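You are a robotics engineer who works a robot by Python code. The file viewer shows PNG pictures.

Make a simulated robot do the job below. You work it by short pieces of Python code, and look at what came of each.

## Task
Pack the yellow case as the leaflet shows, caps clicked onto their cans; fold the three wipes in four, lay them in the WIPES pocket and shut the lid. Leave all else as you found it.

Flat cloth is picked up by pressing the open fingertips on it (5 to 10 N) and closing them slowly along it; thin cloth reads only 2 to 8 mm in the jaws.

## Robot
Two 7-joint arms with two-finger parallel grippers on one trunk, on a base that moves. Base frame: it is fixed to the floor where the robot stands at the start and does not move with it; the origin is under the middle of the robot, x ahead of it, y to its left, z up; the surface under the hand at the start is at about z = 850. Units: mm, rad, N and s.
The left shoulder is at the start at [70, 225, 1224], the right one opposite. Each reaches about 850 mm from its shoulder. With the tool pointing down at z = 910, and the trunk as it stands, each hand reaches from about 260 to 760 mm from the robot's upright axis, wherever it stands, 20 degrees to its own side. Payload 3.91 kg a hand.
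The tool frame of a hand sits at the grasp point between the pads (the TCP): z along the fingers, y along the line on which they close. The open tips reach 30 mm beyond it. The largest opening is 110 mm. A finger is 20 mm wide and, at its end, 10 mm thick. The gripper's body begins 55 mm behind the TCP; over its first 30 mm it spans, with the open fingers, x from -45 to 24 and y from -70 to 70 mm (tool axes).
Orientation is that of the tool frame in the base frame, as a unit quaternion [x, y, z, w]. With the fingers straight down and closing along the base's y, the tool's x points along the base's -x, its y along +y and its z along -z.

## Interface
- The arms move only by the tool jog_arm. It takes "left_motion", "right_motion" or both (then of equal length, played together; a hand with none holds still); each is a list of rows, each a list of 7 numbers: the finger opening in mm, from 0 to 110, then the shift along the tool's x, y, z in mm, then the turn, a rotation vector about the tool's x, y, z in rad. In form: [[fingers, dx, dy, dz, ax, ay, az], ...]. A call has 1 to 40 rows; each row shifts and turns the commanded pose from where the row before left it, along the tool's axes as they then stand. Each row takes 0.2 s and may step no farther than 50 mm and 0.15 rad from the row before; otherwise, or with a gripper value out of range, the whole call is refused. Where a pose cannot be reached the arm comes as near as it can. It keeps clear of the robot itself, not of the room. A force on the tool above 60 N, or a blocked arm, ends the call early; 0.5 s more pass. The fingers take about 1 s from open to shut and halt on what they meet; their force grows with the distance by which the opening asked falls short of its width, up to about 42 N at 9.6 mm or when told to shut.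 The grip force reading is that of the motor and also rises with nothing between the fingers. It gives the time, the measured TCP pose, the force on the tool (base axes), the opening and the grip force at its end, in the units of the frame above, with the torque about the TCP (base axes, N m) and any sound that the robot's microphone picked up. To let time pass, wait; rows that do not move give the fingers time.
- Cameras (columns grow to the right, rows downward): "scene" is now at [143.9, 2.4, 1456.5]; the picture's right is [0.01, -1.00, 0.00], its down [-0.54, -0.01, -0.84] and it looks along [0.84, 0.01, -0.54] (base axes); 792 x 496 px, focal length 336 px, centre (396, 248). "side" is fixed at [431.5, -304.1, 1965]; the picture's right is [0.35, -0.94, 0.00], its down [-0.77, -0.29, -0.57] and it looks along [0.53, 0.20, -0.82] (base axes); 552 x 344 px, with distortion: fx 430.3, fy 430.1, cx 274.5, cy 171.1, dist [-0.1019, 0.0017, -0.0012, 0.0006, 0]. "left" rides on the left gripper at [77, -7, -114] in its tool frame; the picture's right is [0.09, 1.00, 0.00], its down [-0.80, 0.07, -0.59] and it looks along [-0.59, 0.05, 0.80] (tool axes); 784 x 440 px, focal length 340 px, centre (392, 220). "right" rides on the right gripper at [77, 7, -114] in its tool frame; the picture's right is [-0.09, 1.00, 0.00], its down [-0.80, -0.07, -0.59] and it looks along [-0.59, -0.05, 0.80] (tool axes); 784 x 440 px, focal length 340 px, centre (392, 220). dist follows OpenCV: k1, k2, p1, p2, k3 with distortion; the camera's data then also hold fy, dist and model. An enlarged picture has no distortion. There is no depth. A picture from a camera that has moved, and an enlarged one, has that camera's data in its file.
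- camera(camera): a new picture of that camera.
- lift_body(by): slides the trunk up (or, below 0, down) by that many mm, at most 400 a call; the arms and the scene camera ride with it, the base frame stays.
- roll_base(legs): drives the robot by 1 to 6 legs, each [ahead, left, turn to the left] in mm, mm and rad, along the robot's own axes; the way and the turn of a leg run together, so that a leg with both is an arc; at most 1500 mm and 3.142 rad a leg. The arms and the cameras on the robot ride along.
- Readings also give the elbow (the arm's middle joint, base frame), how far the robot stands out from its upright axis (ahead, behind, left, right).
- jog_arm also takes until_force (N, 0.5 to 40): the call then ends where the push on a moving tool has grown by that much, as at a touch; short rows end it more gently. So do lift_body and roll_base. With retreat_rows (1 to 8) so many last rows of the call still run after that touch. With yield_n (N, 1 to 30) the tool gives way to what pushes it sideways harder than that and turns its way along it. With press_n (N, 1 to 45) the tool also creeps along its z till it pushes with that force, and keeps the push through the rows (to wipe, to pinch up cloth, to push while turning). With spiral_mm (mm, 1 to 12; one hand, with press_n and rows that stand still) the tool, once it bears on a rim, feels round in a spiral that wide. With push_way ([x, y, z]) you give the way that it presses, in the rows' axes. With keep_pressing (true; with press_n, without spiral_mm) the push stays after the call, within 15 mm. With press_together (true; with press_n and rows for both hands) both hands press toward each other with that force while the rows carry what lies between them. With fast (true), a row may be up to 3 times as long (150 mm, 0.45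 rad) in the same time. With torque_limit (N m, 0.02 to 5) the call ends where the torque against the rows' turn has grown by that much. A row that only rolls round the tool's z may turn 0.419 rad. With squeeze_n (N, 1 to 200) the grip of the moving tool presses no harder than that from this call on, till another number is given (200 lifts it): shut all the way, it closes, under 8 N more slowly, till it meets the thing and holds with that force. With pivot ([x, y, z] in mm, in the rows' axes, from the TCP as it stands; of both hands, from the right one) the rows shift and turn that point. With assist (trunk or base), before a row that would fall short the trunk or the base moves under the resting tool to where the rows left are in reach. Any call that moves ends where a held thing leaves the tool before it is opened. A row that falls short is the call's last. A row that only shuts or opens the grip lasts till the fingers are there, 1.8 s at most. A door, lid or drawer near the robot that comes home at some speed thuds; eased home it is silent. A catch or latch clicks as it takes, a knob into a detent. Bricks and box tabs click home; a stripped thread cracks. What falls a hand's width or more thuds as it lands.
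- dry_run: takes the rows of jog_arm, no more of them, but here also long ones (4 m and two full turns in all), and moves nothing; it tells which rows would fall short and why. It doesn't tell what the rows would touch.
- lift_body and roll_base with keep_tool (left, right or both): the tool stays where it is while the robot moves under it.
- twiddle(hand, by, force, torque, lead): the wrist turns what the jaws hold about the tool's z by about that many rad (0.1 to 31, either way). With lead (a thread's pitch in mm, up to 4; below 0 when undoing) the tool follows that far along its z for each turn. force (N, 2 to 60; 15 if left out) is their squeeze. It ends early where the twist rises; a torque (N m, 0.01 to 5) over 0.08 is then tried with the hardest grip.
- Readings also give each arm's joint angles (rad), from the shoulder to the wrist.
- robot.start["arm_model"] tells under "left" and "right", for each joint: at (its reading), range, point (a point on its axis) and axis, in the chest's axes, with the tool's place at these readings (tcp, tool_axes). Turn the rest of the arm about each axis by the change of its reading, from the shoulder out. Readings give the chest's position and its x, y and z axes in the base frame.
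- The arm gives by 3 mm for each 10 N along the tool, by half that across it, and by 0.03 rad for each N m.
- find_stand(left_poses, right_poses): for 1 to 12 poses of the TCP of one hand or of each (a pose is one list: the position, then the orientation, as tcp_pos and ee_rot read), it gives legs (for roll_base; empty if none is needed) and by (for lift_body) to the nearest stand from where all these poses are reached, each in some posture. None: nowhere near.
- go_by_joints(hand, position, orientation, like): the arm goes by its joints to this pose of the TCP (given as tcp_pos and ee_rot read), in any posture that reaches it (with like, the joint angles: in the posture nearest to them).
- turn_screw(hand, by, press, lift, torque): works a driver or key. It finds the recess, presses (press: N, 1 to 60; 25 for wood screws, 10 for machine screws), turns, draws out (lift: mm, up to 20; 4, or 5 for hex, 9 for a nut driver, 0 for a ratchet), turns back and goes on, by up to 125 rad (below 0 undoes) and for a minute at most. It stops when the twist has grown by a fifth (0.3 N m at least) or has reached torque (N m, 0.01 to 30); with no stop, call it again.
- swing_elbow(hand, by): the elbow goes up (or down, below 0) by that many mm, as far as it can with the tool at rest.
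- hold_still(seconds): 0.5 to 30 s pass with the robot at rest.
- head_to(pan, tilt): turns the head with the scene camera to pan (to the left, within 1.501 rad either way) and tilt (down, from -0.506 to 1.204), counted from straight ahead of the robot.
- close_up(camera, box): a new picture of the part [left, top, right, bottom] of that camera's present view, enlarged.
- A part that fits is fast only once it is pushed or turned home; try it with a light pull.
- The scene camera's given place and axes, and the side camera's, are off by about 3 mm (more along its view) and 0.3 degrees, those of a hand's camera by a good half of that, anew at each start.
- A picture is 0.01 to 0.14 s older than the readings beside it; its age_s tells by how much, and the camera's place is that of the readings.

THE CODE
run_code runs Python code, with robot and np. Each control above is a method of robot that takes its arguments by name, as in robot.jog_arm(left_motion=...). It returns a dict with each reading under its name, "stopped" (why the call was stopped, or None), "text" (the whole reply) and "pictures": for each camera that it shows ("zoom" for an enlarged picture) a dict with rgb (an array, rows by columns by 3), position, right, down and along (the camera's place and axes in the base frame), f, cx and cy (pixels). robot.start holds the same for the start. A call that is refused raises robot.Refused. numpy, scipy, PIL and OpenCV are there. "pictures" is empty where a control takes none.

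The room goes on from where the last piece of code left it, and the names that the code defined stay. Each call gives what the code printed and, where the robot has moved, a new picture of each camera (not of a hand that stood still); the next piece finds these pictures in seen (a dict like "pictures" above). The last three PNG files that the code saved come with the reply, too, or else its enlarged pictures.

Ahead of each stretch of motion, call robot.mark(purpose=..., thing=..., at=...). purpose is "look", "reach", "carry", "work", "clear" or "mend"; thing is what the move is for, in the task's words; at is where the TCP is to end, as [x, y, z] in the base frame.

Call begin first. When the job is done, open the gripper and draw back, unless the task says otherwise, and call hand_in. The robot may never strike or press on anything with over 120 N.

Request:
begin()

```text
The code runs in /workdir/runs/start0.
t: 0.0
left_tcp_pos: [435.1, 270.9, 1230.2]
left_ee_rot: [-0.001, 1.0, -0.001, 0.0]
left_ft_force: [0.0, 0.0, 0.0]
left_ft_torque: [0.0, 0.0, 0.0]
left_grip_width: 110.0
left_gripper_force: 0.0
left_joint angles: [-0.264, 2.555, 0.621, 1.768, -1.463, 0.939, 2.283]
left_elbow: [152.0, 381.0, 1467.0]
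right_tcp_pos: [369.5, -69.3, 1282.2]
right_ee_rot: [0.0, 1.0, 0.001, 0.0]
right_ft_force: [0.0, 0.0, 0.0]
right_ft_torque: [0.0, 0.0, 0.0]
right_grip_width: 110.0
right_gripper_force: 0.1
right_joint angles: [2.861, 0.305, -2.063, 1.77, -1.401, 1.173, 2.815]
right_elbow: [160.0, -298.0, 1501.0]
trunk travel left (down, up): [-719.0, 221.0]
robot x, y, heading: [-4.1, -2.0, -0.002]
stands out: [490.0, 260.0, 460.0, 370.0]
chest position: [3.8, 1.0, 1223.8]
chest axes: [[1.0, 0.0, -0.0031], [0.0, 1.0, -0.0008], [0.0031, 0.0008, 1.0]]
head pan, tilt: [0.012, 0.564]
at 0 s; pictures: scene, right, left, side
```

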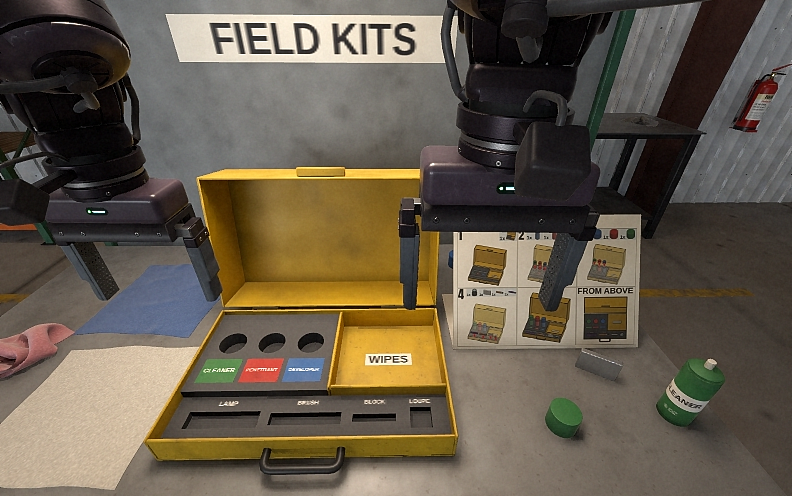

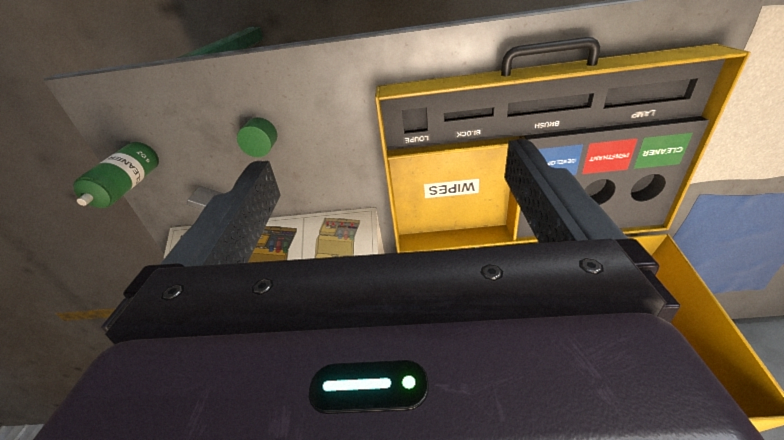

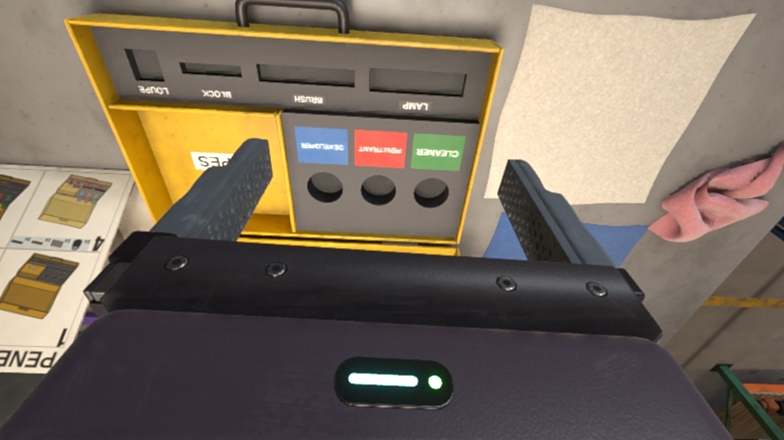

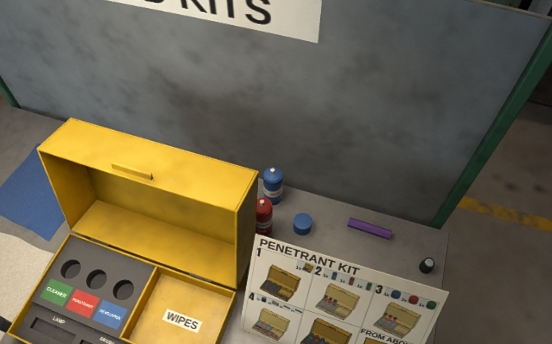

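```python
print(robot.start.keys())
print(robot.start['arm_model'])
for k,v in robot.start['pictures'].items():
    print(k,{a:b for a,b in v.items() if a!='rgb'})
from PIL import Image
def cu(cam,box,name):
    r=robot.close_up(camera=cam,box=box)
    p=r['pictures']['zoom']
    Image.fromarray(p['rgb']).save(name)
    return p
p1=cu('scene',[445,205,650,355],'a.png')
p2=cu('side',[235,225,455,344],'b.png')
p3=cu('side',[240,150,460,290],'c.png')
print(p1['rgb'].shape,{a:b for a,b in p1.items() if a!='rgb'})
```

```text
dict_keys(['stopped', 'text', 't', 'left_tcp_pos', 'left_ee_rot', 'left_ft_force', 'left_ft_torque', 'left_grip_width', 'left_gripper_force', 'left_joint angles', 'left_elbow', 'right_tcp_pos', 'right_ee_rot', 'right_ft_force', 'right_ft_torque', 'right_grip_width', 'right_gripper_force', 'right_joint angles', 'right_elbow', 'trunk travel left (down, up)', 'robot x, y, heading', 'stands out', 'chest position', 'chest axes', 'head pan, tilt', 'pictures', 'arm_model'])
{'left': {'at': [-0.26354, 2.55464, 0.62064, 1.76767, -1.46328, 0.93864, 2.28324], 'range': [[-1.15192, 2.96706], [-0.40143, 2.56563], [-2.56563, 2.56563], [0.03491, 2.51327], [-1.46608, 1.46608], [-2.00713, 2.00713], [-3.00197, 3.00197]], 'point': [[66.2, 154.0, 0.5], [66.2, 224.0, 0.6], [85.5, 273.8, 73.0], [147.9, 380.3, 244.1], [386.4, 223.0, 243.7], [426.2, 268.9, 199.7], [426.6, 268.9, 144.7]], 'axis': [[0.0, -1.0, -0.0008], [0.9663, 0.0002, -0.2575], [-0.2144, -0.5532, -0.805], [0.446, 0.6778, -0.5845], [-0.3803, -0.4477, -0.8093], [-0.7578, 0.6525, -0.0049], [-0.0065, 0.0, 1.0]], 'slides': [False, False, False, False, False, False, False], 'tcp': [427.4, 268.9, 9.7], 'tool_axes': [[-1.0, -0.0015, -0.0065], [-0.0015, 1.0, 0.0], [0.0065, 0.0, -1.0]]}, 'right': {'at': [2.8599, 0.30473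, -2.06211, 1.77029, -1.40167, 1.17356, 2.81539], 'range': [[-1.15192, 2.96706], [-0.40143, 2.56563], [-2.56563, 2.56563], [0.03491, 2.51327], [-1.46608, 1.46608], [-2.00713, 2.00713], [-3.00197, 3.00197]], 'point': [[66.2, -156.0, 0.3], [66.2, -226.0, 0.2], [89.8, -253.0, 82.7], [155.4, -299.4, 277.8], [294.9, -50.0, 279.5], [360.5, -72.1, 250.7], [360.8, -71.9, 195.7]], 'axis': [[0.0, -1.0, -0.0008], [0.9615, 0.0002, -0.2749], [0.2623, -0.3007, 0.9169], [-0.8088, 0.4498, 0.3788], [0.3614, -0.1281, 0.9236], [0.3212, 0.947, 0.0057], [0.0054, 0.0042, -1.0]], 'slides': [False, False, False, False, False, False, False], 'tcp': [361.5, -71.3, 60.7], 'tool_axes': [[-1.0, 0.0009, -0.0054], [0.0008, 1.0, 0.0042], [0.0054, 0.0042, -1.0]]}}
scene {'position': array([ 143.9,    2.4, 1456.5]), 'right': array([ 1.300e-02, -9.999e-01,  8.000e-04]), 'down': array([-0.5363, -0.0076, -0.844 ]), 'along': array([ 0.8439,  0.0105, -0.5364]), 'f': 335.8, 'cx': 396.0, 'cy': 248.0, 'age_s': 0.016}
right {'position': array([ 293. ,  -62.1, 1396.8]), 'right': array([0.0888, 0.996 , 0.0023]), 'down': array([ 0.8008, -0.0728,  0.5945]), 'along': array([ 0.5924, -0.051 , -0.804 ]), 'f': 340.1, 'cx': 392.0, 'cy': 220.0, 'age_s': 0.047}
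left {'position': array([ 358.2,  264. , 1345. ]), 'right': array([-0.0896,  0.996 , -0.0021]), 'down': array([0.8   , 0.0732, 0.5956]), 'along': array([ 0.5934,  0.0517, -0.8033]), 'f': 340.1, 'cx': 392.0, 'cy': 220.0, 'age_s': 0.023}
side {'position': array([ 431.5, -304.1, 1965. ]), 'right': array([ 0.3502, -0.9367,  0.    ]), 'down': array([-0.7717, -0.2885, -0.5668]), 'along': array([ 0.5309,  0.1985, -0.8238]), 'f': 430.3, 'cx': 274.5, 'cy': 171.1, 'fy': 430.1, 'dist': array([-0.1019,  0.0017, -0.0012,  0.0006,  0.    ]), 'model': 'radial', 'age_s': 0.031}
(496, 792, 3) {'position': array([ 143.9,    2.4, 1456.5]), 'right': array([ 1.300e-02, -9.999e-01,  8.000e-04]), 'down': array([-0.5363, -0.0076, -0.844 ]), 'along': array([ 0.8439,  0.0105, -0.5364]), 'f': 1110.3, 'cx': -105.0, 'cy': 142.2, 'age_s': 0.016}
at 0 s; pictures: a.png, b.png, c.png
```

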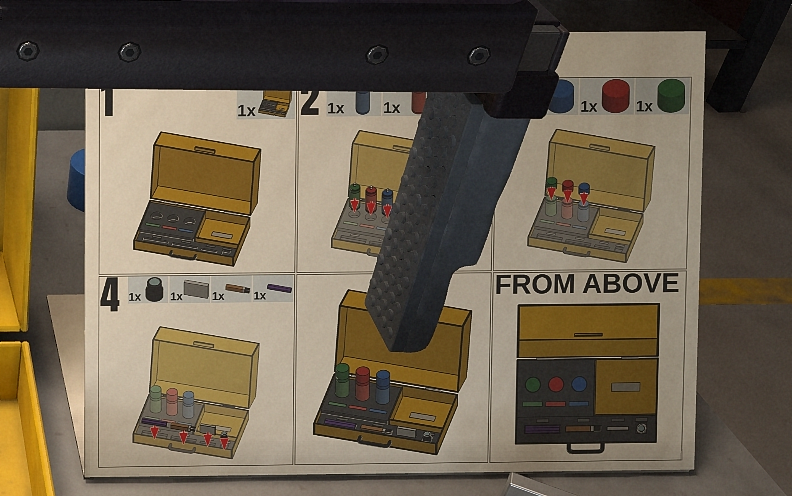

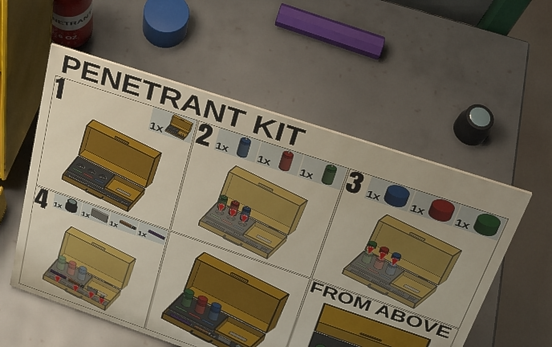

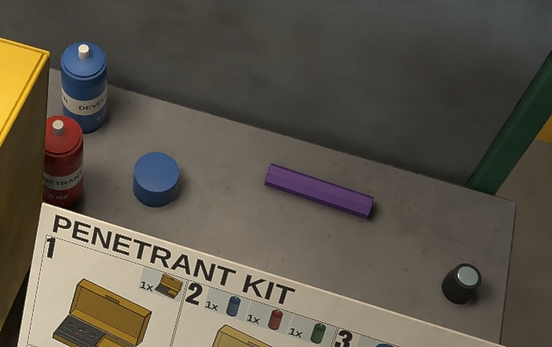

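```python
p1=cu('scene',[570,283,645,348],'a.png')
p2=cu('scene',[455,283,575,348],'b.png')
p3=cu('scene',[130,290,470,490],'c.png')
```

```text
at 0 s; pictures: a.png, b.png, c.png
```

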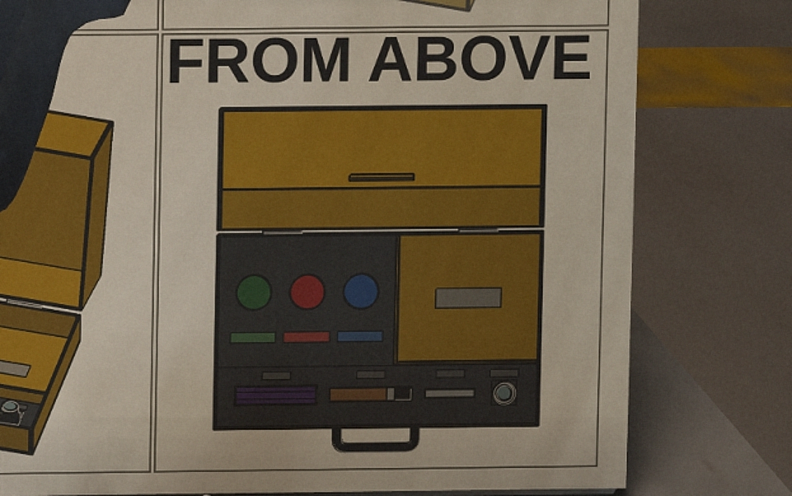

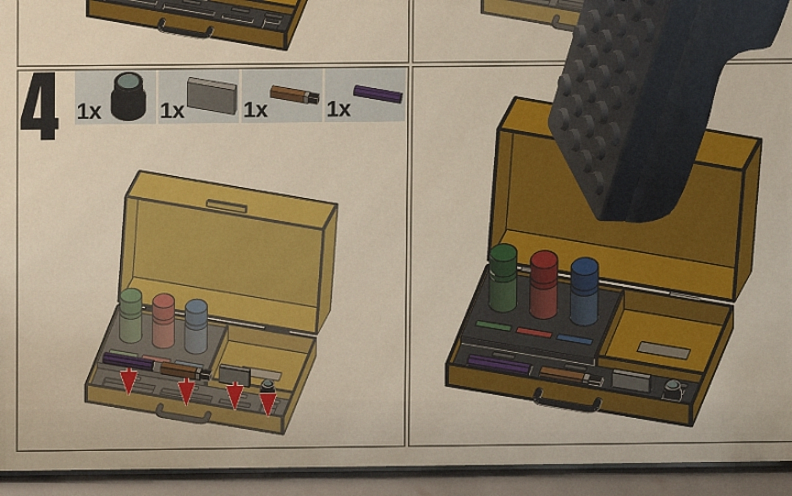

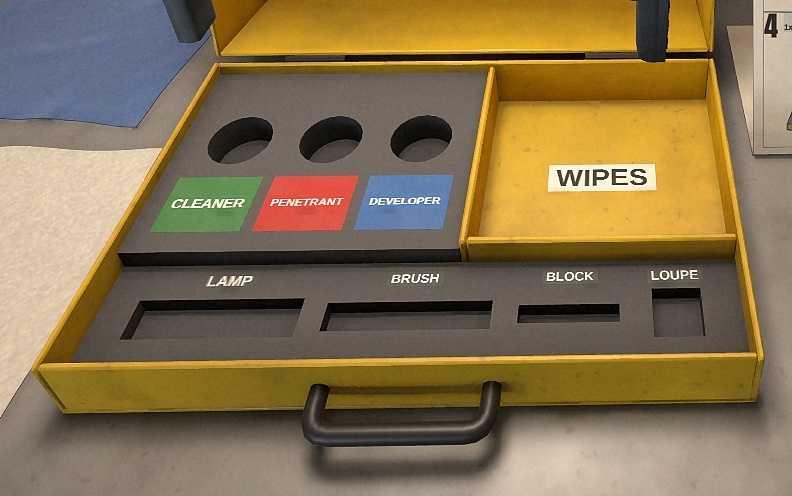

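```python
p1=cu('scene',[0,250,260,496],'a.png')
p2=cu('scene',[520,330,792,496],'b.png')
p3=cu('left',[470,0,784,280],'c.png')
```

```text
at 0 s; pictures: a.png, b.png, c.png
```

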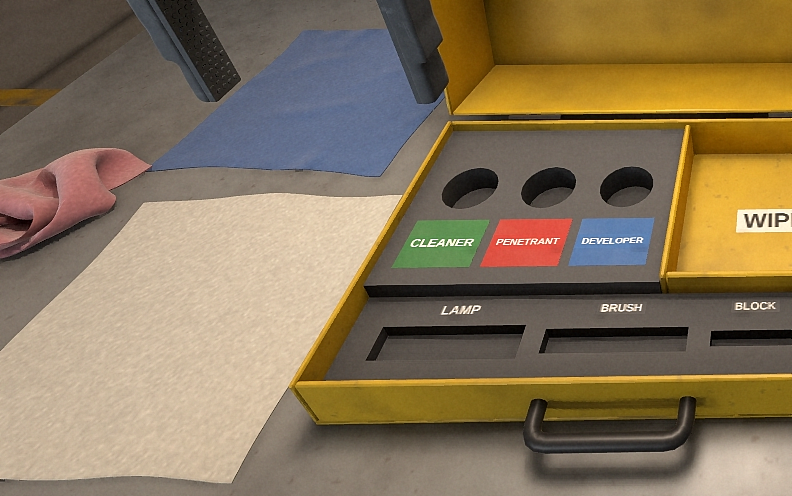

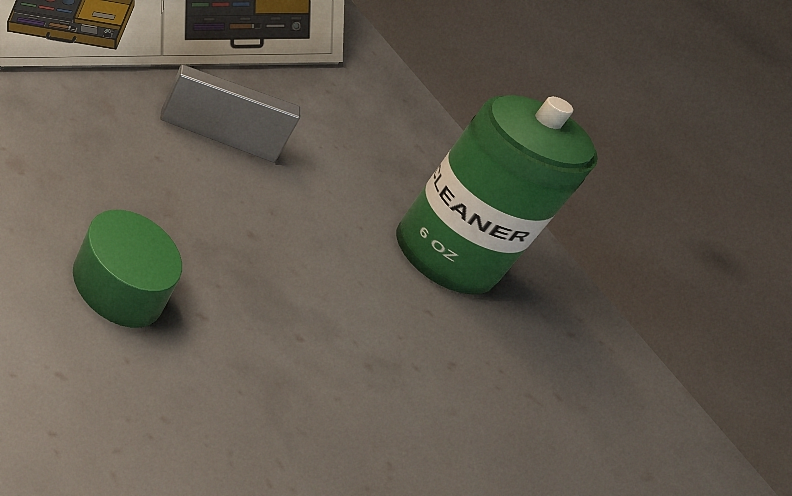

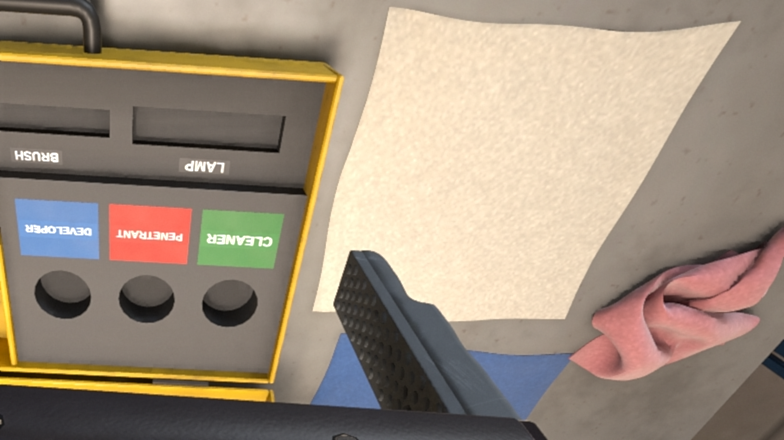

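```python
import cv2
from scipy.spatial.transform import Rotation as Rot
np.set_printoptions(precision=1,suppress=True,linewidth=150)
def ray(p,u,v):
    fx=p['f']; fy=p.get('fy',fx)
    x=(u-p['cx'])/fx; y=(v-p['cy'])/fy
    if 'dist' in p and p['dist'] is not None:
        K=np.array([[fx,0,p['cx']],[0,fy,p['cy']],[0,0,1.]])
        x,y=cv2.undistortPoints(np.array([[[u,v]]],float),K,np.array(p['dist'],float))[0,0]
    d=np.array(p['along'])+x*np.array(p['right'])+y*np.array(p['down'])
    return np.array(p['position'],float),d/np.linalg.norm(d)
def onz(p,u,v,z):
    o,d=ray(p,u,v); return o+d*(z-o[2])/d[2]
def proj(p,X):
    X=np.array(X,float)-p['position']
    x=X@p['right']/(X@p['along']); y=X@p['down']/(X@p['along'])
    if 'dist' in p:
        k=p['dist']; r2=x*x+y*y; s=1+k[0]*r2+k[1]*r2*r2
        x,y=x*s+2*k[2]*x*y+k[3]*(r2+2*x*x),y*s+k[2]*(r2+2*y*y)+2*k[3]*x*y
    return np.array([p['cx']+p['f']*x,p['cy']+p.get('fy',p['f'])*y])
def tri(*obs):
    A=np.zeros((3,3));b=np.zeros(3);R=[]
    for p,u,v in obs:
        o,d=ray(p,u,v);M=np.eye(3)-np.outer(d,d);A+=M;b+=M@o;R.append((o,M))
    X=np.linalg.solve(A,b)
    return X,[round(float(np.linalg.norm(M@(X-o))),1) for o,M in R]
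S0=robot.start['pictures']
sc,lf,rt,sd=S0['scene'],S0['left'],S0['right'],S0['side']
print('case front-left top',tri((sc,145,441),(lf,503,47),(rt,748,52)))
print('case front-right top',tri((sc,459,436),(lf,66,18),(rt,375,96)))
print('hole green',tri((sc,233,343),(lf,431,192),(rt,648,187),(sd,71,269)))
print('hole red',tri((sc,272,342),(lf,378,190),(sd,97,279)))
print('hole blue',tri((sc,311,342),(lf,324,187),(sd,123,290)))
print('white corner',tri((sc,115,489),(lf,533,5)))
print('lid top L',tri((sc,198,177),(sd,38,147)))
print('green nozzle',tri((sc,711,362),(rt,82,201)))
print('green cap',tri((sc,566,411),(rt,254,139)))
for n,(u,v) in dict(blue=(273,198),red=(262,230),bcap=(302,229),lamp=(370,230),loupe=(426,268),tabcorner=(448,233),back=(300,192)).items():
    print(n,onz(sd,u,v,850))
for n,(u,v) in dict(w1=(533,5),w2=(755,14),w3=(646,203),w4=(485,198),pink=(710,210)).items(): print(n,onz(lf,u,v,850))
for n,(u,v) in dict(b1=(152,265),b2=(191,265),b3=(188,339),b4=(73,334),leaf1=(452,348),leaf2=(638,348)).items(): print(n,onz(sc,u,v,850))
print('leaflet top',tri((sc,641,214),(sd,449,292)))
```

```text
case front-left top (array([421. , 397. , 913.3]), [4.8, 1.6, 4.1])
case front-right top (array([436.8, -96.2, 908.1]), [3.5, 2.0, 2.5])
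hole green (array([628.8, 348.2, 903.1]), [5.7, 2.4, 3.9, 0.6])
hole red (array([630.7, 266.9, 907. ]), [3.8, 2.6, 2.7])
hole blue (array([631.2, 185.6, 908.2]), [2.6, 1.8, 1.8])
white corner (array([377. , 435.5, 865.9]), [2.4, 2.4])
lid top L (array([ 789.5,  410. , 1212. ]), [1.6, 1.6])
green nozzle (array([ 504.7, -495.3, 1016.2]), [0.2, 0.2])
green cap (array([ 475.1, -279. ,  925.7]), [1.0, 1.0])
blue [1056.1  -65.7  850. ]
red [944.4 -73.9 850. ]
bcap [ 987.8 -180.8  850. ]
lamp [1052.8 -366.7  850. ]
loupe [ 991.5 -542.2  850. ]
tabcorner [1121.6 -585.4  850. ]
back [1104.8 -135.2  850. ]
w1 [379.4 439.4 850. ]
w2 [363.8 718.3 850. ]
w3 [646.7 733.6 850. ]
w4 [662.1 451.6 850. ]
pink [650.6 854.1 850. ]
b1 [988.5 773.1 850. ]
b2 [990.2 651.7 850. ]
b3 [690.9 499.7 850. ]
b4 [702.7 783.6 850. ]
leaf1 [ 672.4 -119.7  850. ]
leaf2 [ 678.3 -546.5  850. ]
leaflet top (array([ 822. , -537.6, 1119. ]), [2.7, 2.7])
at 0 s; pictures: none, as the robot has not moved
```

```python
robot.mark(purpose='look',thing='wipes')
r=robot.head_to(pan=0.75,tilt=0.65)
print(r['text'])
```

```text
t: 1.5
left_tcp_pos: [435.5, 270.8, 1230.4]
left_ee_rot: [-0.001, 1.0, -0.001, 0.0]
left_ft_force: [-0.1, -0.1, -0.1]
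left_ft_torque: [-0.01, 0.03, 0.02]
left_grip_width: 110.0
left_gripper_force: 0.0
left_joint angles: [-0.265, 2.557, 0.62, 1.765, -1.464, 0.941, 2.281]
left_elbow: [153.0, 381.0, 1467.0]
right_tcp_pos: [369.5, -69.4, 1282.4]
right_ee_rot: [0.0, 1.0, 0.001, -0.001]
right_ft_force: [1.0, -0.2, -1.0]
right_ft_torque: [0.01, 0.07, -0.02]
right_grip_width: 110.0
right_gripper_force: 0.1
right_joint angles: [2.861, 0.304, -2.063, 1.768, -1.403, 1.176, 2.812]
right_elbow: [160.0, -298.0, 1502.0]
trunk travel left (down, up): [-719.0, 221.0]
robot x, y, heading: [-4.1, -2.0, -0.002]
stands out: [490.0, 260.0, 460.0, 360.0]
chest position: [3.8, 1.0, 1223.8]
chest axes: [[1.0, 0.0, -0.0031], [0.0, 1.0, -0.0008], [0.0031, 0.0008, 1.0]]
head pan, tilt: [0.749, 0.648]
at 1 s; pictures: scene, side
```

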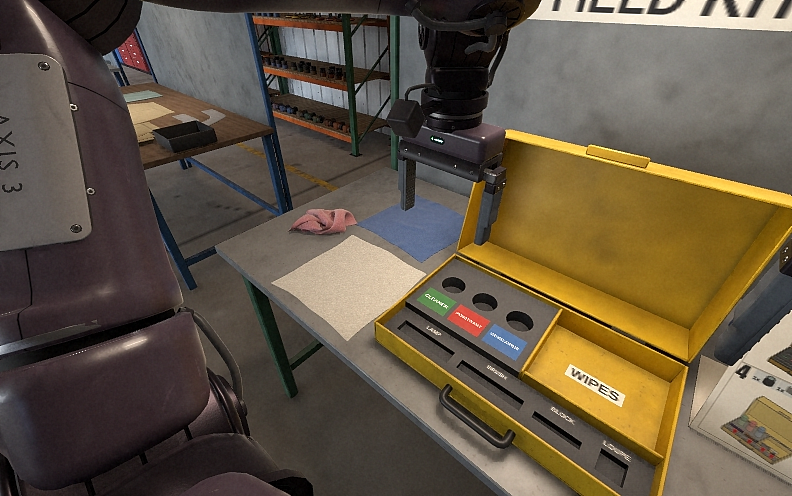

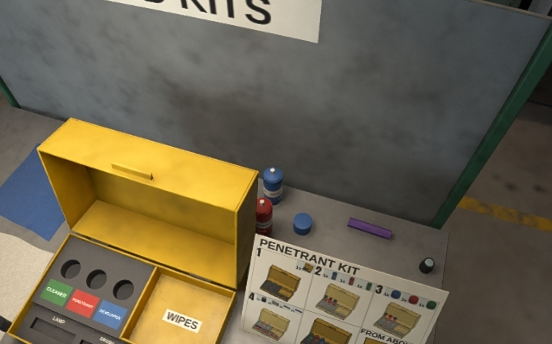

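```python
sc2=seen['scene']
print({a:b for a,b in sc2.items() if a!='rgb'})
z_w=cu('scene',[250,175,490,345],'a.png')
z_p=cu('scene',[275,195,375,250],'b.png')
z_l=cu('scene',[440,110,792,400],'c.png')
```

```text
{'position': array([ 118. ,   60.4, 1449. ]), 'right': array([ 0.7, -0.7, -0. ]), 'down': array([-0.4, -0.4, -0.8]), 'along': array([ 0.6,  0.5, -0.6]), 'f': 335.8, 'cx': 396.0, 'cy': 248.0, 'age_s': 0.036}
at 1 s; pictures: a.png, b.png, c.png
```

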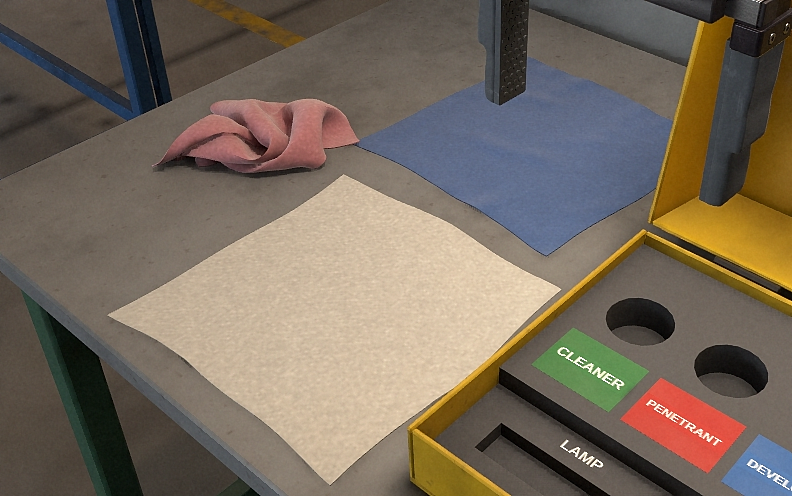

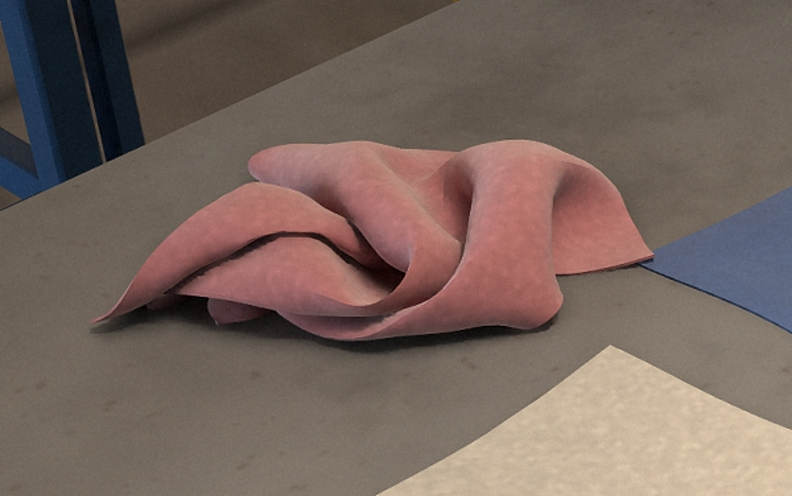

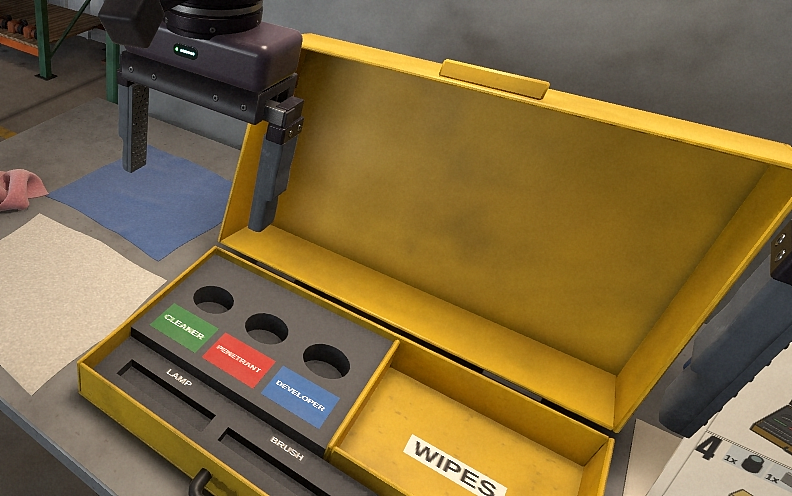

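```python
np.set_printoptions(precision=3,suppress=True,linewidth=150)
robot.mark(purpose='look',thing='caps, brush')
r=robot.head_to(pan=-0.55,tilt=0.65)
sc3=robot.camera(camera='scene')['pictures']['scene']
```

```text
at 3 s; pictures: scene, side
```

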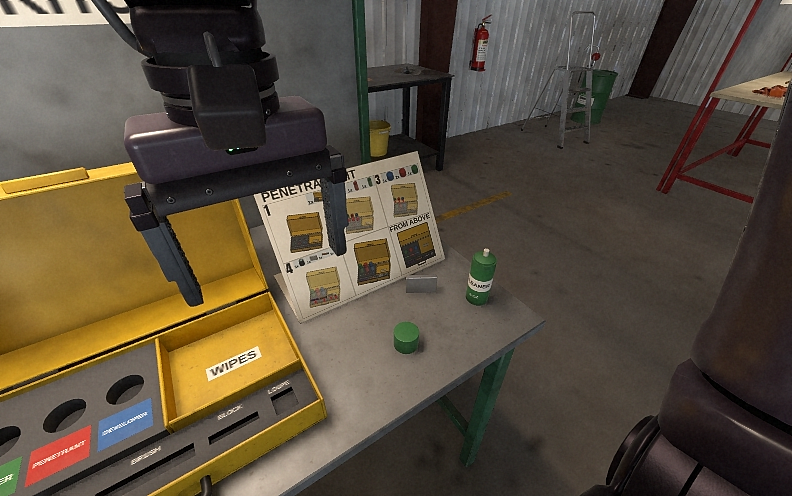

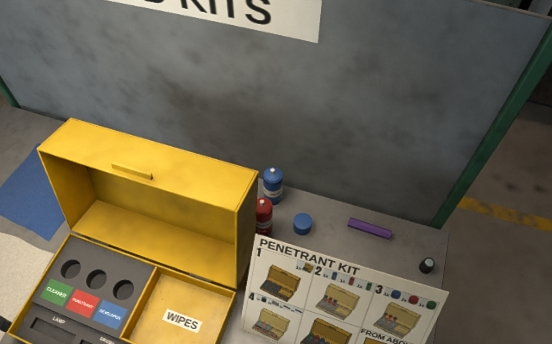

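```python
zR1=cu('right',[360,20,760,250],'a.png')
zL1=cu('left',[50,0,520,260],'b.png')
zS1=cu('side',[0,215,250,344],'c.png')
```

```text
at 3 s; pictures: a.png, b.png, c.png
```

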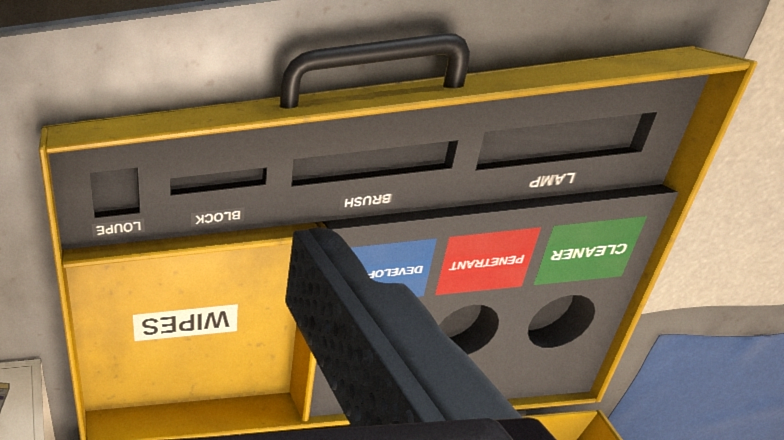

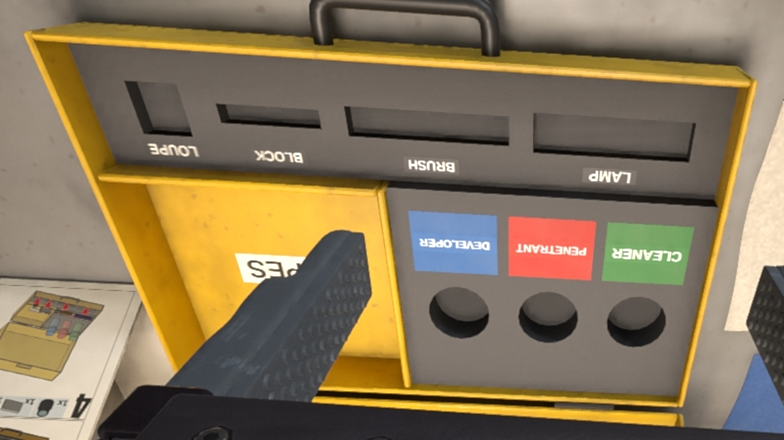

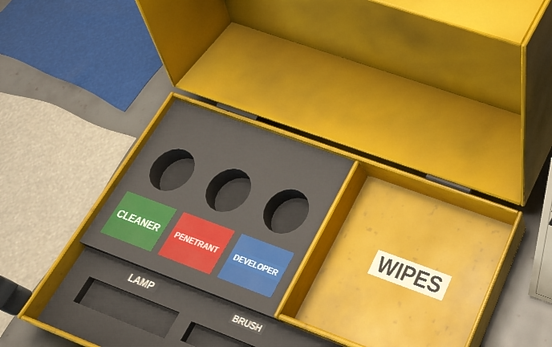

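```python
zR2=cu('right',[40,90,300,240],'a.png')
zC2=cu('scene',[370,235,560,365],'b.png')
zC3=cu('scene',[240,140,460,330],'c.png')
```

```text
at 3 s; pictures: a.png, b.png, c.png
```

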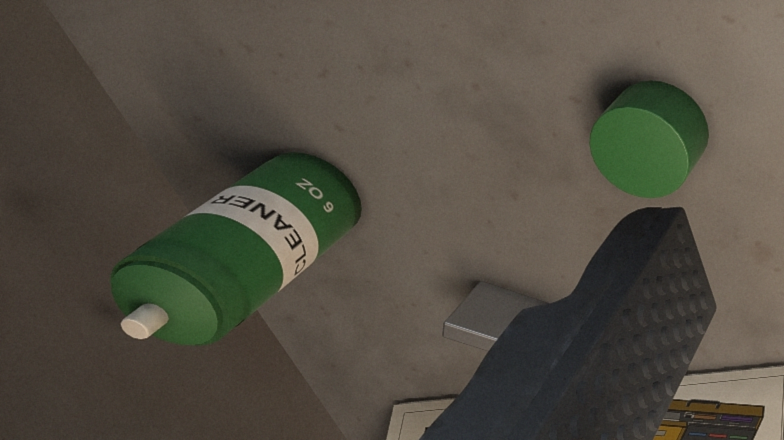

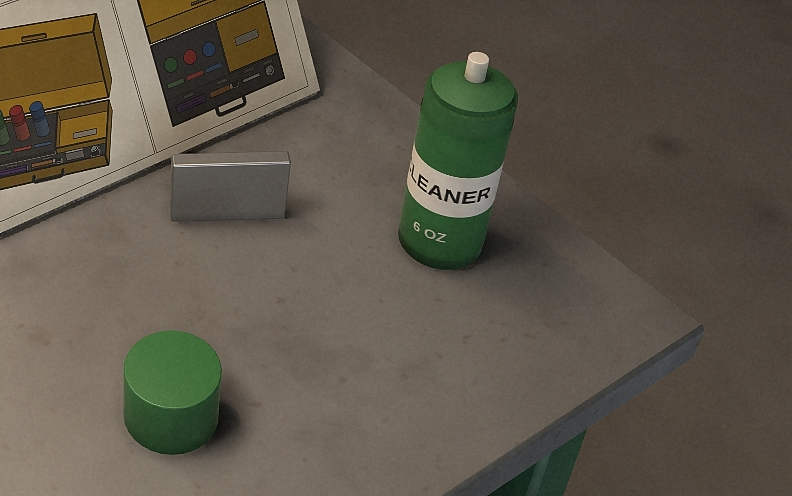

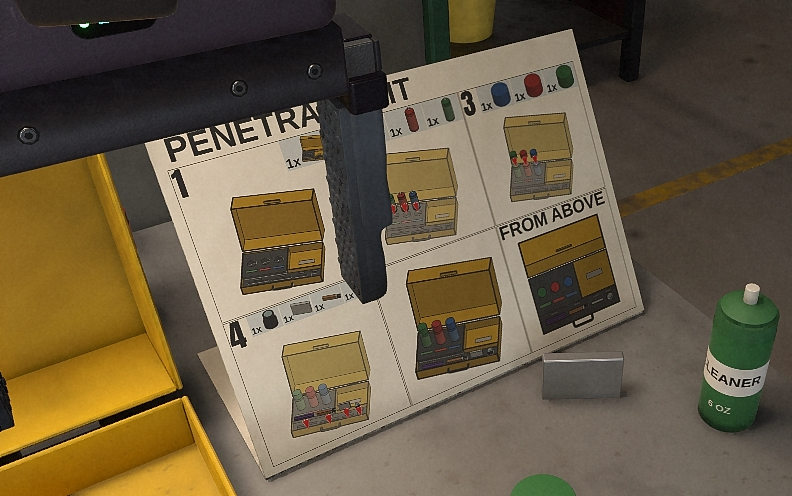

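```python
from scipy.optimize import least_squares
def mkzoom(p,box):
    W=p['rgb'].shape[1];H=p['rgb'].shape[0]
    s=min(W/(box[2]-box[0]),H/(box[3]-box[1]))
    l=(box[0]+box[2])/2-W/s/2;t=(box[1]+box[3])/2-H/s/2
    l=min(max(l,0),W-W/s);t=min(max(t,0),H-H/s)
    q=dict(p);q['f']=p['f']*s;q['cx']=(p['cx']-l)*s;q['cy']=(p['cy']-t)*s
    return q
zA=mkzoom(sc,[130,290,470,490])
cams={'A':(zA,'scene'),'R':(zR1,'right'),'L':(zL1,'left'),'S':(zS1,'side'),'R2':(zR2,'right'),'C2':(zC2,'scene'),'W':(z_w,'scene'),'Lf':(lf,'left')}
O={
'g_fl':dict(A=(178,177),R=(623,275),L=(684,285),S=(127,192),W=(573,328)),
'g_fr':dict(A=(263,176),R=(535,285),L=(602,280),S=(177,209),W=(650,369)),
'g_nr':dict(A=(241,231),R=(553,227),L=(608,222),S=(153,251),W=(610,412)),
'g_nl':dict(A=(149,232),R=(647,217),L=(694,227),S=(101,233),W=(532,366)),
'b_fl':dict(A=(369,175),L=(497,275),S=(239,233)),
'b_fr':dict(A=(452,174),L=(416,270),S=(294,253)),
'b_nr':dict(A=(445,229),L=(409,211),S=(273,297)),
'b_nl':dict(A=(355,230),L=(497,216),S=(218,277)),
'w_fl':dict(A=(549,165),R=(237,331),S=(378,250)),
'w_fr':dict(A=(654,164),R=(135,341),S=(450,275)),
'w_nr':dict(A=(656,190),R=(133,314),S=(442,300)),
'w_nl':dict(A=(548,191),R=(237,304),S=(368,273)),
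'lamp_fl':dict(A=(139,300),R=(642,152),L=(688,161),S=(90,277)),
'lamp_fr':dict(A=(305,298),R=(477,169),L=(533,152),S=(180,311)),
'lamp_nr':dict(A=(294,337),R=(483,131),L=(534,113)),
'lamp_nl':dict(A=(120,339),R=(657,112),L=(695,123),S=(74,303)),
'br_fl':dict(A=(327,303),R=(453,168),L=(509,144)),
'br_fr':dict(A=(493,301),R=(291,186),L=(350,135)),
'br_nr':dict(A=(491,329),R=(292,159),L=(345,106)),
'br_nl':dict(A=(320,331),R=(458,141),L=(509,116)),
'bl_fl':dict(A=(518,305),R=(266,185),L=(321,128)),
'bl_fr':dict(A=(619,304),R=(171,195),L=(224,122)),
'bl_nr':dict(A=(620,321),R=(170,178),L=(217,104)),
'bl_nl':dict(A=(517,322),R=(266,168),L=(318,110)),
'lo_fl':dict(A=(652,289),R=(140,212),L=(192,136)),
'lo_fr':dict(A=(701,288),R=(95,217),L=(143,133)),
'lo_nr':dict(A=(708,336),R=(91,172),L=(124,81)),
'lo_nl':dict(A=(654,336),R=(139,167),L=(176,84)),
'hole_g':dict(A=(240,140),R=(561,321),L=(636,321),S=(171,169),W=(640,321)),
'hole_r':dict(A=(331,139),L=(548,316),S=(228,190),W=(731,371)),
'hole_b':dict(A=(421,138),L=(459,312),S=(285,211)),
'nozzle':dict(R2=(135,327),C2=(478,59)),
'gcap':dict(R2=(639,152),C2=(173,369)),
'blocktop':dict(R2=(444,324),C2=(291,162)),
'blockbot':dict(R2=(478,282),C2=(286,218)),
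'white_nr':dict(W=(330,484),Lf=(533,5)),
'white_nl':dict(W=(108,316),Lf=(756,14)),
'white_fl':dict(W=(344,175),Lf=(646,203)),
'white_fr':dict(W=(561,289),Lf=(485,198)),
}
CAL={k:np.zeros(6) for k in ['scene','side','left','right']}
def corr(p,name,c=None):
    c=CAL[name] if c is None else c
    B=np.array([p['right'],p['down'],p['along']],float).T
    U,_,Vt=np.linalg.svd(B);B=U@Vt
    B2=B@Rot.from_rotvec(c[3:]).as_matrix()
    q=dict(p);q['position']=np.array(p['position'])+B@c[:3];q['right'],q['down'],q['along']=B2.T
    return q
def bundle(cams,O,extra=None):
    names=list(O);cn=['scene','side','left','right']
    X0=np.array([tri(*[(cams[c][0],*uv) for c,uv in O[n].items()])[0] for n in names])
    sig={'scene':(3,.005),'side':(3,.005),'left':(1.7,.003),'right':(1.7,.003)}
    def res(x):
        C={k:x[6*i:6*i+6] for i,k in enumerate(cn)};X=x[24:].reshape(-1,3)
        cc={k:corr(p,n,C[n]) for k,(p,n) in cams.items()}
        r=[]
        for n,Xi in zip(names,X):
            for c,uv in O[n].items(): r+=list((proj(cc[c],Xi)-np.array(uv)-0.0)/1.0)
        for k in cn: r+=list(C[k][:3]/sig[k][0])+list(C[k][3:]/sig[k][1])
        if extra: r+=list(extra(dict(zip(names,X))))
        return np.array(r)
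    s=least_squares(res,np.r_[np.zeros(24),X0.ravel()],loss='soft_l1',x_scale=np.r_[np.tile([1,1,1,.002,.002,.002],4),np.ones(X0.size)])
    return {k:s.x[6*i:6*i+6] for i,k in enumerate(cn)},dict(zip(names,s.x[24:].reshape(-1,3))),s.fun
def ex(P):
    r=[]
    for grp in (['g_','b_','hole'],['lamp','br_','bl_','lo_'],['w_'],['white','blockbot']):
        z=np.array([v[2] for k,v in P.items() if any(k.startswith(g) for g in grp)]);r+=list((z-z.mean())/(0.3 if grp[0]!='white' else 1.0))
    return r
CAL,P,f=bundle(cams,O,ex)
print(CAL,np.sqrt(np.mean(f**2)))
for k,v in P.items(): print(k,v.round(1))
```

```text
{'scene': array([ 0.165,  5.243,  2.773,  0.001,  0.004, -0.003]), 'side': array([ 0.122, -0.148,  1.132,  0.001,  0.003,  0.002]), 'left': array([ 1.133,  0.544, -0.802, -0.001, -0.   ,  0.001]), 'right': array([ 0.291,  0.154, -0.51 , -0.   ,  0.   , -0.002])} 0.5617495280223918
g_fl [589.9 385.8 896.6]
g_fr [592.9 313.7 896.6]
g_nr [539.  310.8 896.5]
g_nl [536.3 383.  896.5]
b_fl [595.3 221.9 896.6]
b_fr [597.1 149.8 896.6]
b_nr [543.7 146.2 896.5]
b_nl [541.3 218.9 896.5]
w_fl [643.4  71.3 855.2]
w_fr [646.5 -28.  855.2]
w_nr [616.2 -29.6 855.2]
w_nl [613.6  69.4 855.2]
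lamp_fl [489.4 371.9 878.4]
lamp_fr [493.  246.2 878.4]
lamp_nr [463.2 243.8 878.3]
lamp_nl [459.5 370.5 878.4]
br_fl [489.2 227.1 878.4]
br_fr [493.1 100.7 878.3]
br_nr [471.5  99.2 878.3]
br_nl [467.9 225.8 878.3]
bl_fl [489.9  80.  878.4]
bl_fr [492.1   3.8 878.3]
bl_nr [478.6   2.8 878.3]
bl_nl [476.6  79.5 878.4]
lo_fl [504.6 -22.4 878.4]
lo_fr [505.8 -60.4 878.4]
lo_nr [468.1 -61.5 878.3]
lo_nl [467.2 -22.8 878.4]
hole_g [632.4 350.2 896.6]
hole_r [634.8 268.  896.6]
hole_b [637.2 186.3 896.6]
nozzle [ 517.7 -519.2  996.4]
gcap [ 494.7 -299.6  887.6]
blocktop [ 590.2 -450.8  892.6]
blockbot [ 587.5 -449.7  846.8]
white_nr [380. 443. 847.]
white_nl [364.3 724.2 846.9]
white_fl [649.8 736.6 846.9]
white_fr [665.1 454.2 846.9]
at 3 s; pictures: none, as the robot has not moved
```

```python
np.set_printoptions(precision=1,suppress=True,linewidth=150)
ZT=848
C=lambda p,n:corr(p,n)
s1,s2,s3,sD=C(sc,'scene'),C(sc2,'scene'),C(sc3,'scene'),C(sd,'side')
print('table FR',onz(C(zC2,'scene'),703,326,ZT),'front edge',onz(s3,270,496,ZT),'FL',onz(s2,214,247,ZT),onz(s2,500,490,ZT),'BR',onz(sD,448,233,ZT))
print('legs foot',onz(s3,470,465,0),onz(s2,292,395,0))
c3=C(zC3,'scene')
print('leaflet bottom',onz(c3,269,478,ZT),onz(c3,643,312,ZT),'base back',onz(c3,198,353,ZT))
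print('leaflet top R',tri((c3,573,30),(sD,449,292)),'L',tri((c3,146,141),(sD,255,234)))
zS2=cu('side',[240,150,340,250],'a.png');zS3=cu('side',[335,200,455,285],'b.png');zS4=cu('side',[20,105,280,300],'c.png')
```

```text
table FR [ 382.8 -607.6  848. ] front edge [371.5  20.6 848. ] FL [331.4 983.2 848. ] [358.5  67.1 848. ] BR [1124.2 -589.2  848. ]
legs foot [ 419.4 -569.1    0. ] [390.6 945.2   0. ]
leaflet bottom [ 664.4 -127.7  848. ] [ 677.3 -546.6  848. ] base back [ 857.6 -120.   848. ]
leaflet top R (array([ 824.7, -542.7, 1112.2]), [0.8, 0.8]) L (array([ 812.3, -119.9, 1108.8]), [1.4, 1.4])
at 3 s; pictures: a.png, b.png, c.png
```

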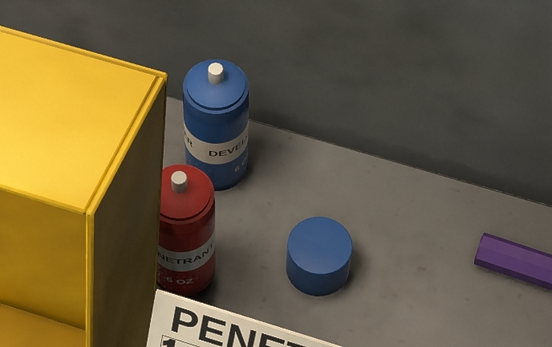

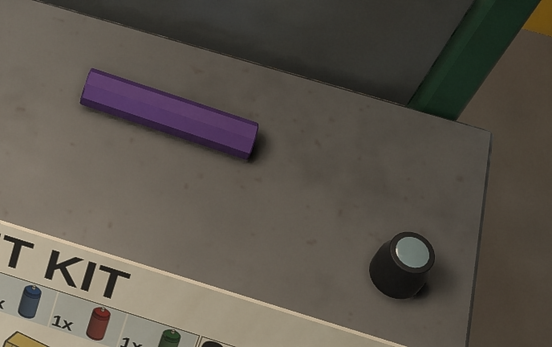

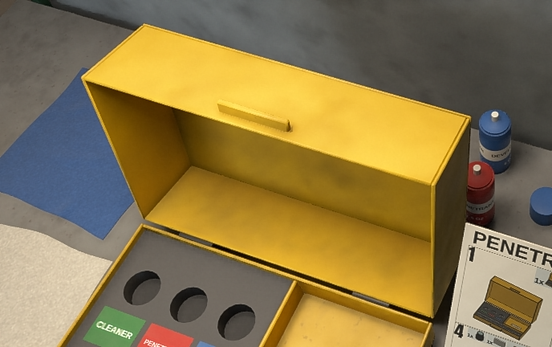

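```python
a2,a3,a4=C(zS2,'side'),C(zS3,'side'),C(zS4,'side')
print('blue can',onz(a2,216,69,996.4),'red can',onz(a2,179,177,996.4),'bcap',onz(a2,320,242,887.6))
print('lamp',onz(a3,87,86,862),onz(a3,253,139,862),'loupe',onz(a3,412,249,895),onz(a3,397,271,850))
print('wall base',onz(a3,40,0,848),onz(a3,408,104,848),'post',onz(a3,456,121,848))
print('lid TL',tri((s1,198,177),(a4,82,79)),'lid TR',tri((s3,238,199),(a4,432,184)))
print('lid TL',tri((s1,198,177),(a4,82,79),(C(z_l,'scene'),303,35)) )
for z in (1170,1180,1190,1200,1210):print(z,onz(a4,82,79,z),onz(a4,432,184,z),onz(a4,143,24,z-25),onz(a4,471,117,z-25))
print('tab',tri((s1,296,175),(a4,218,110),(C(z_l,'scene'),440,75)),tri((s1,345,175),(a4,288,130),(C(z_l,'scene'),546,99)))
print('hingeL',tri((C(z_l,'scene'),217,248),(C(zS1,'side'),172,92),(C(zA,'scene'),218,64)),'hingeR',tri((C(z_l,'scene'),614,437),(C(zS1,'side'),524,211),(C(zA,'scene'),714,59)))
print('front L',tri((C(zA,'scene'),31,367),(C(zR1,'right'),755,62),(C(zL1,'left'),756,81)),'front R',tri((C(zA,'scene'),763,356),(C(zR1,'right'),41,150),(C(zL1,'left'),24,33)))
print('pocket NL',tri((C(zA,'scene'),468,238),(C(zL1,'left'),381,186)),'NR',tri((C(zA,'scene'),736,236),(C(zL1,'left'),101,178),(C(zR1,'right'),63,263)))
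def Rq(tilt=0,yaw=0,flip=False):
    # fingers lean by tilt toward the heading yaw; camera on the trailing side
    R=Rot.from_euler('z',yaw)*Rot.from_euler('y',-tilt)*Rot.from_quat([0,1,0,0])
    return R*Rot.from_euler('z',np.pi) if flip else R
for t in (0,0.4,0.8,1.2):
    q=list(Rq(t,np.pi/2).as_quat())
    print(t,robot.find_stand(right_poses=[[975,-95,950]+q])['text'])
```

```text
blue can [1059.8  -67.8  996.4] red can [957.  -76.3 996.4] bcap [ 998.7 -181.1  887.6]
lamp [1053.3 -305.4  862. ] [1053.3 -428.1  862. ] loupe [ 991.3 -540.6  895. ] [ 995.  -543.3  850. ]
wall base [1120.6 -252.8  848. ] [1129.1 -531.   848. ] post [1127.3 -566.2  848. ]
lid TL (array([ 788.2,  408. , 1206. ]), [0.1, 0.1]) lid TR (array([ 847.5,  -72.6, 1098.4]), [19.9, 19.9])
lid TL (array([ 778.1,  385. , 1218.2]), [15.1, 8.5, 18.4])
1170 [ 805.   441.7 1170. ] [ 821.   -73.4 1170. ] [ 933.9  447.1 1145. ] [ 947.8  -74.8 1145. ]
1180 [ 800.3  432.3 1180. ] [ 816.1  -76.3 1180. ] [ 927.8  437.9 1155. ] [ 941.5  -77.6 1155. ]
1190 [ 795.6  422.9 1190. ] [ 811.2  -79.2 1190. ] [ 921.7  428.8 1165. ] [ 935.2  -80.4 1165. ]
1200 [ 790.9  413.5 1200. ] [ 806.3  -82.1 1200. ] [ 915.6  419.6 1175. ] [ 928.9  -83.2 1175. ]
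1210 [ 786.3  404.1 1210. ] [ 801.4  -85.  1210. ] [ 909.4  410.4 1185. ] [ 922.6  -86.  1185. ]
tab (array([ 807.8,  213.7, 1204.4]), [1.5, 0.9, 2.4]) (array([ 811. ,  113.2, 1205.3]), [1.2, 2.0, 2.7])
hingeL (array([722.4, 408.7, 904.8]), [1.5, 1.7, 0.3]) hingeR (array([738. , -89.4, 906.1]), [2.3, 1.7, 0.6])
front L (array([422.6, 400.2, 907.6]), [1.1, 1.0, 0.2]) front R (array([437.5, -96.2, 908.9]), [0.2, 0.4, 0.3])
pocket NL (array([527. , 125.9, 901.3]), [4.1, 4.1]) NR (array([535.3, -89.1, 902. ]), [0.6, 0.9, 1.5])
0 legs: [[375.0, 150.0, 0.0]]
by: -100.0
0.4 legs: [[375.0, 75.0, 0.0]]
by: -100.0
0.8 legs: [[375.0, 0.0, 0.0]]
by: -100.0
1.2 legs: [[375.0, 0.0, 0.0], [0.0, 0.0, 0.262]]
by: 0.0
at 3 s; pictures: scene, side
```

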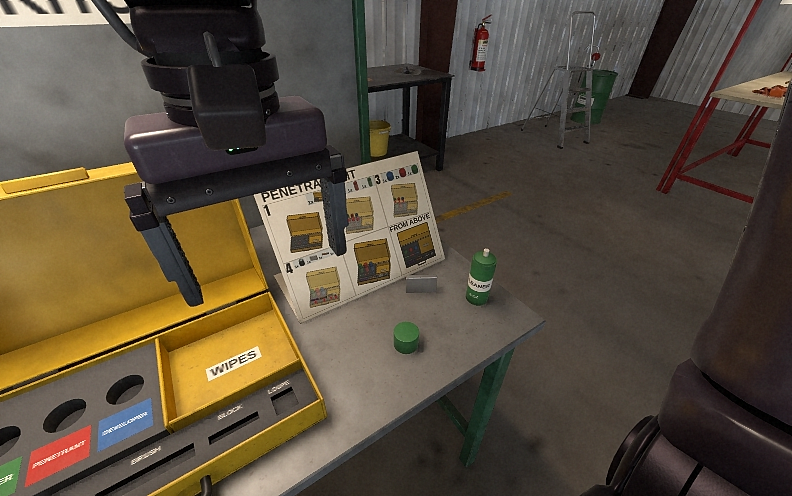

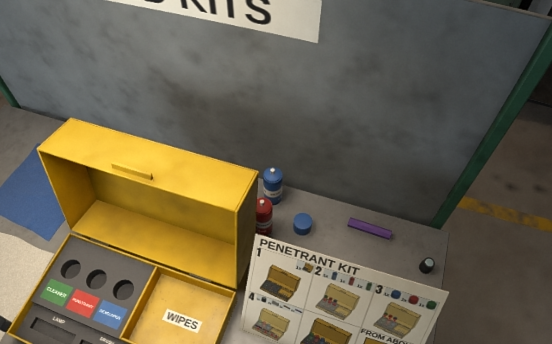

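```python
robot.mark(purpose='look',thing='floor at the right end of the table')
r=robot.head_to(pan=-0.9,tilt=1.05)
sc4=robot.camera(camera='scene')['pictures']['scene']
```

```text
at 5 s; pictures: scene, side
```

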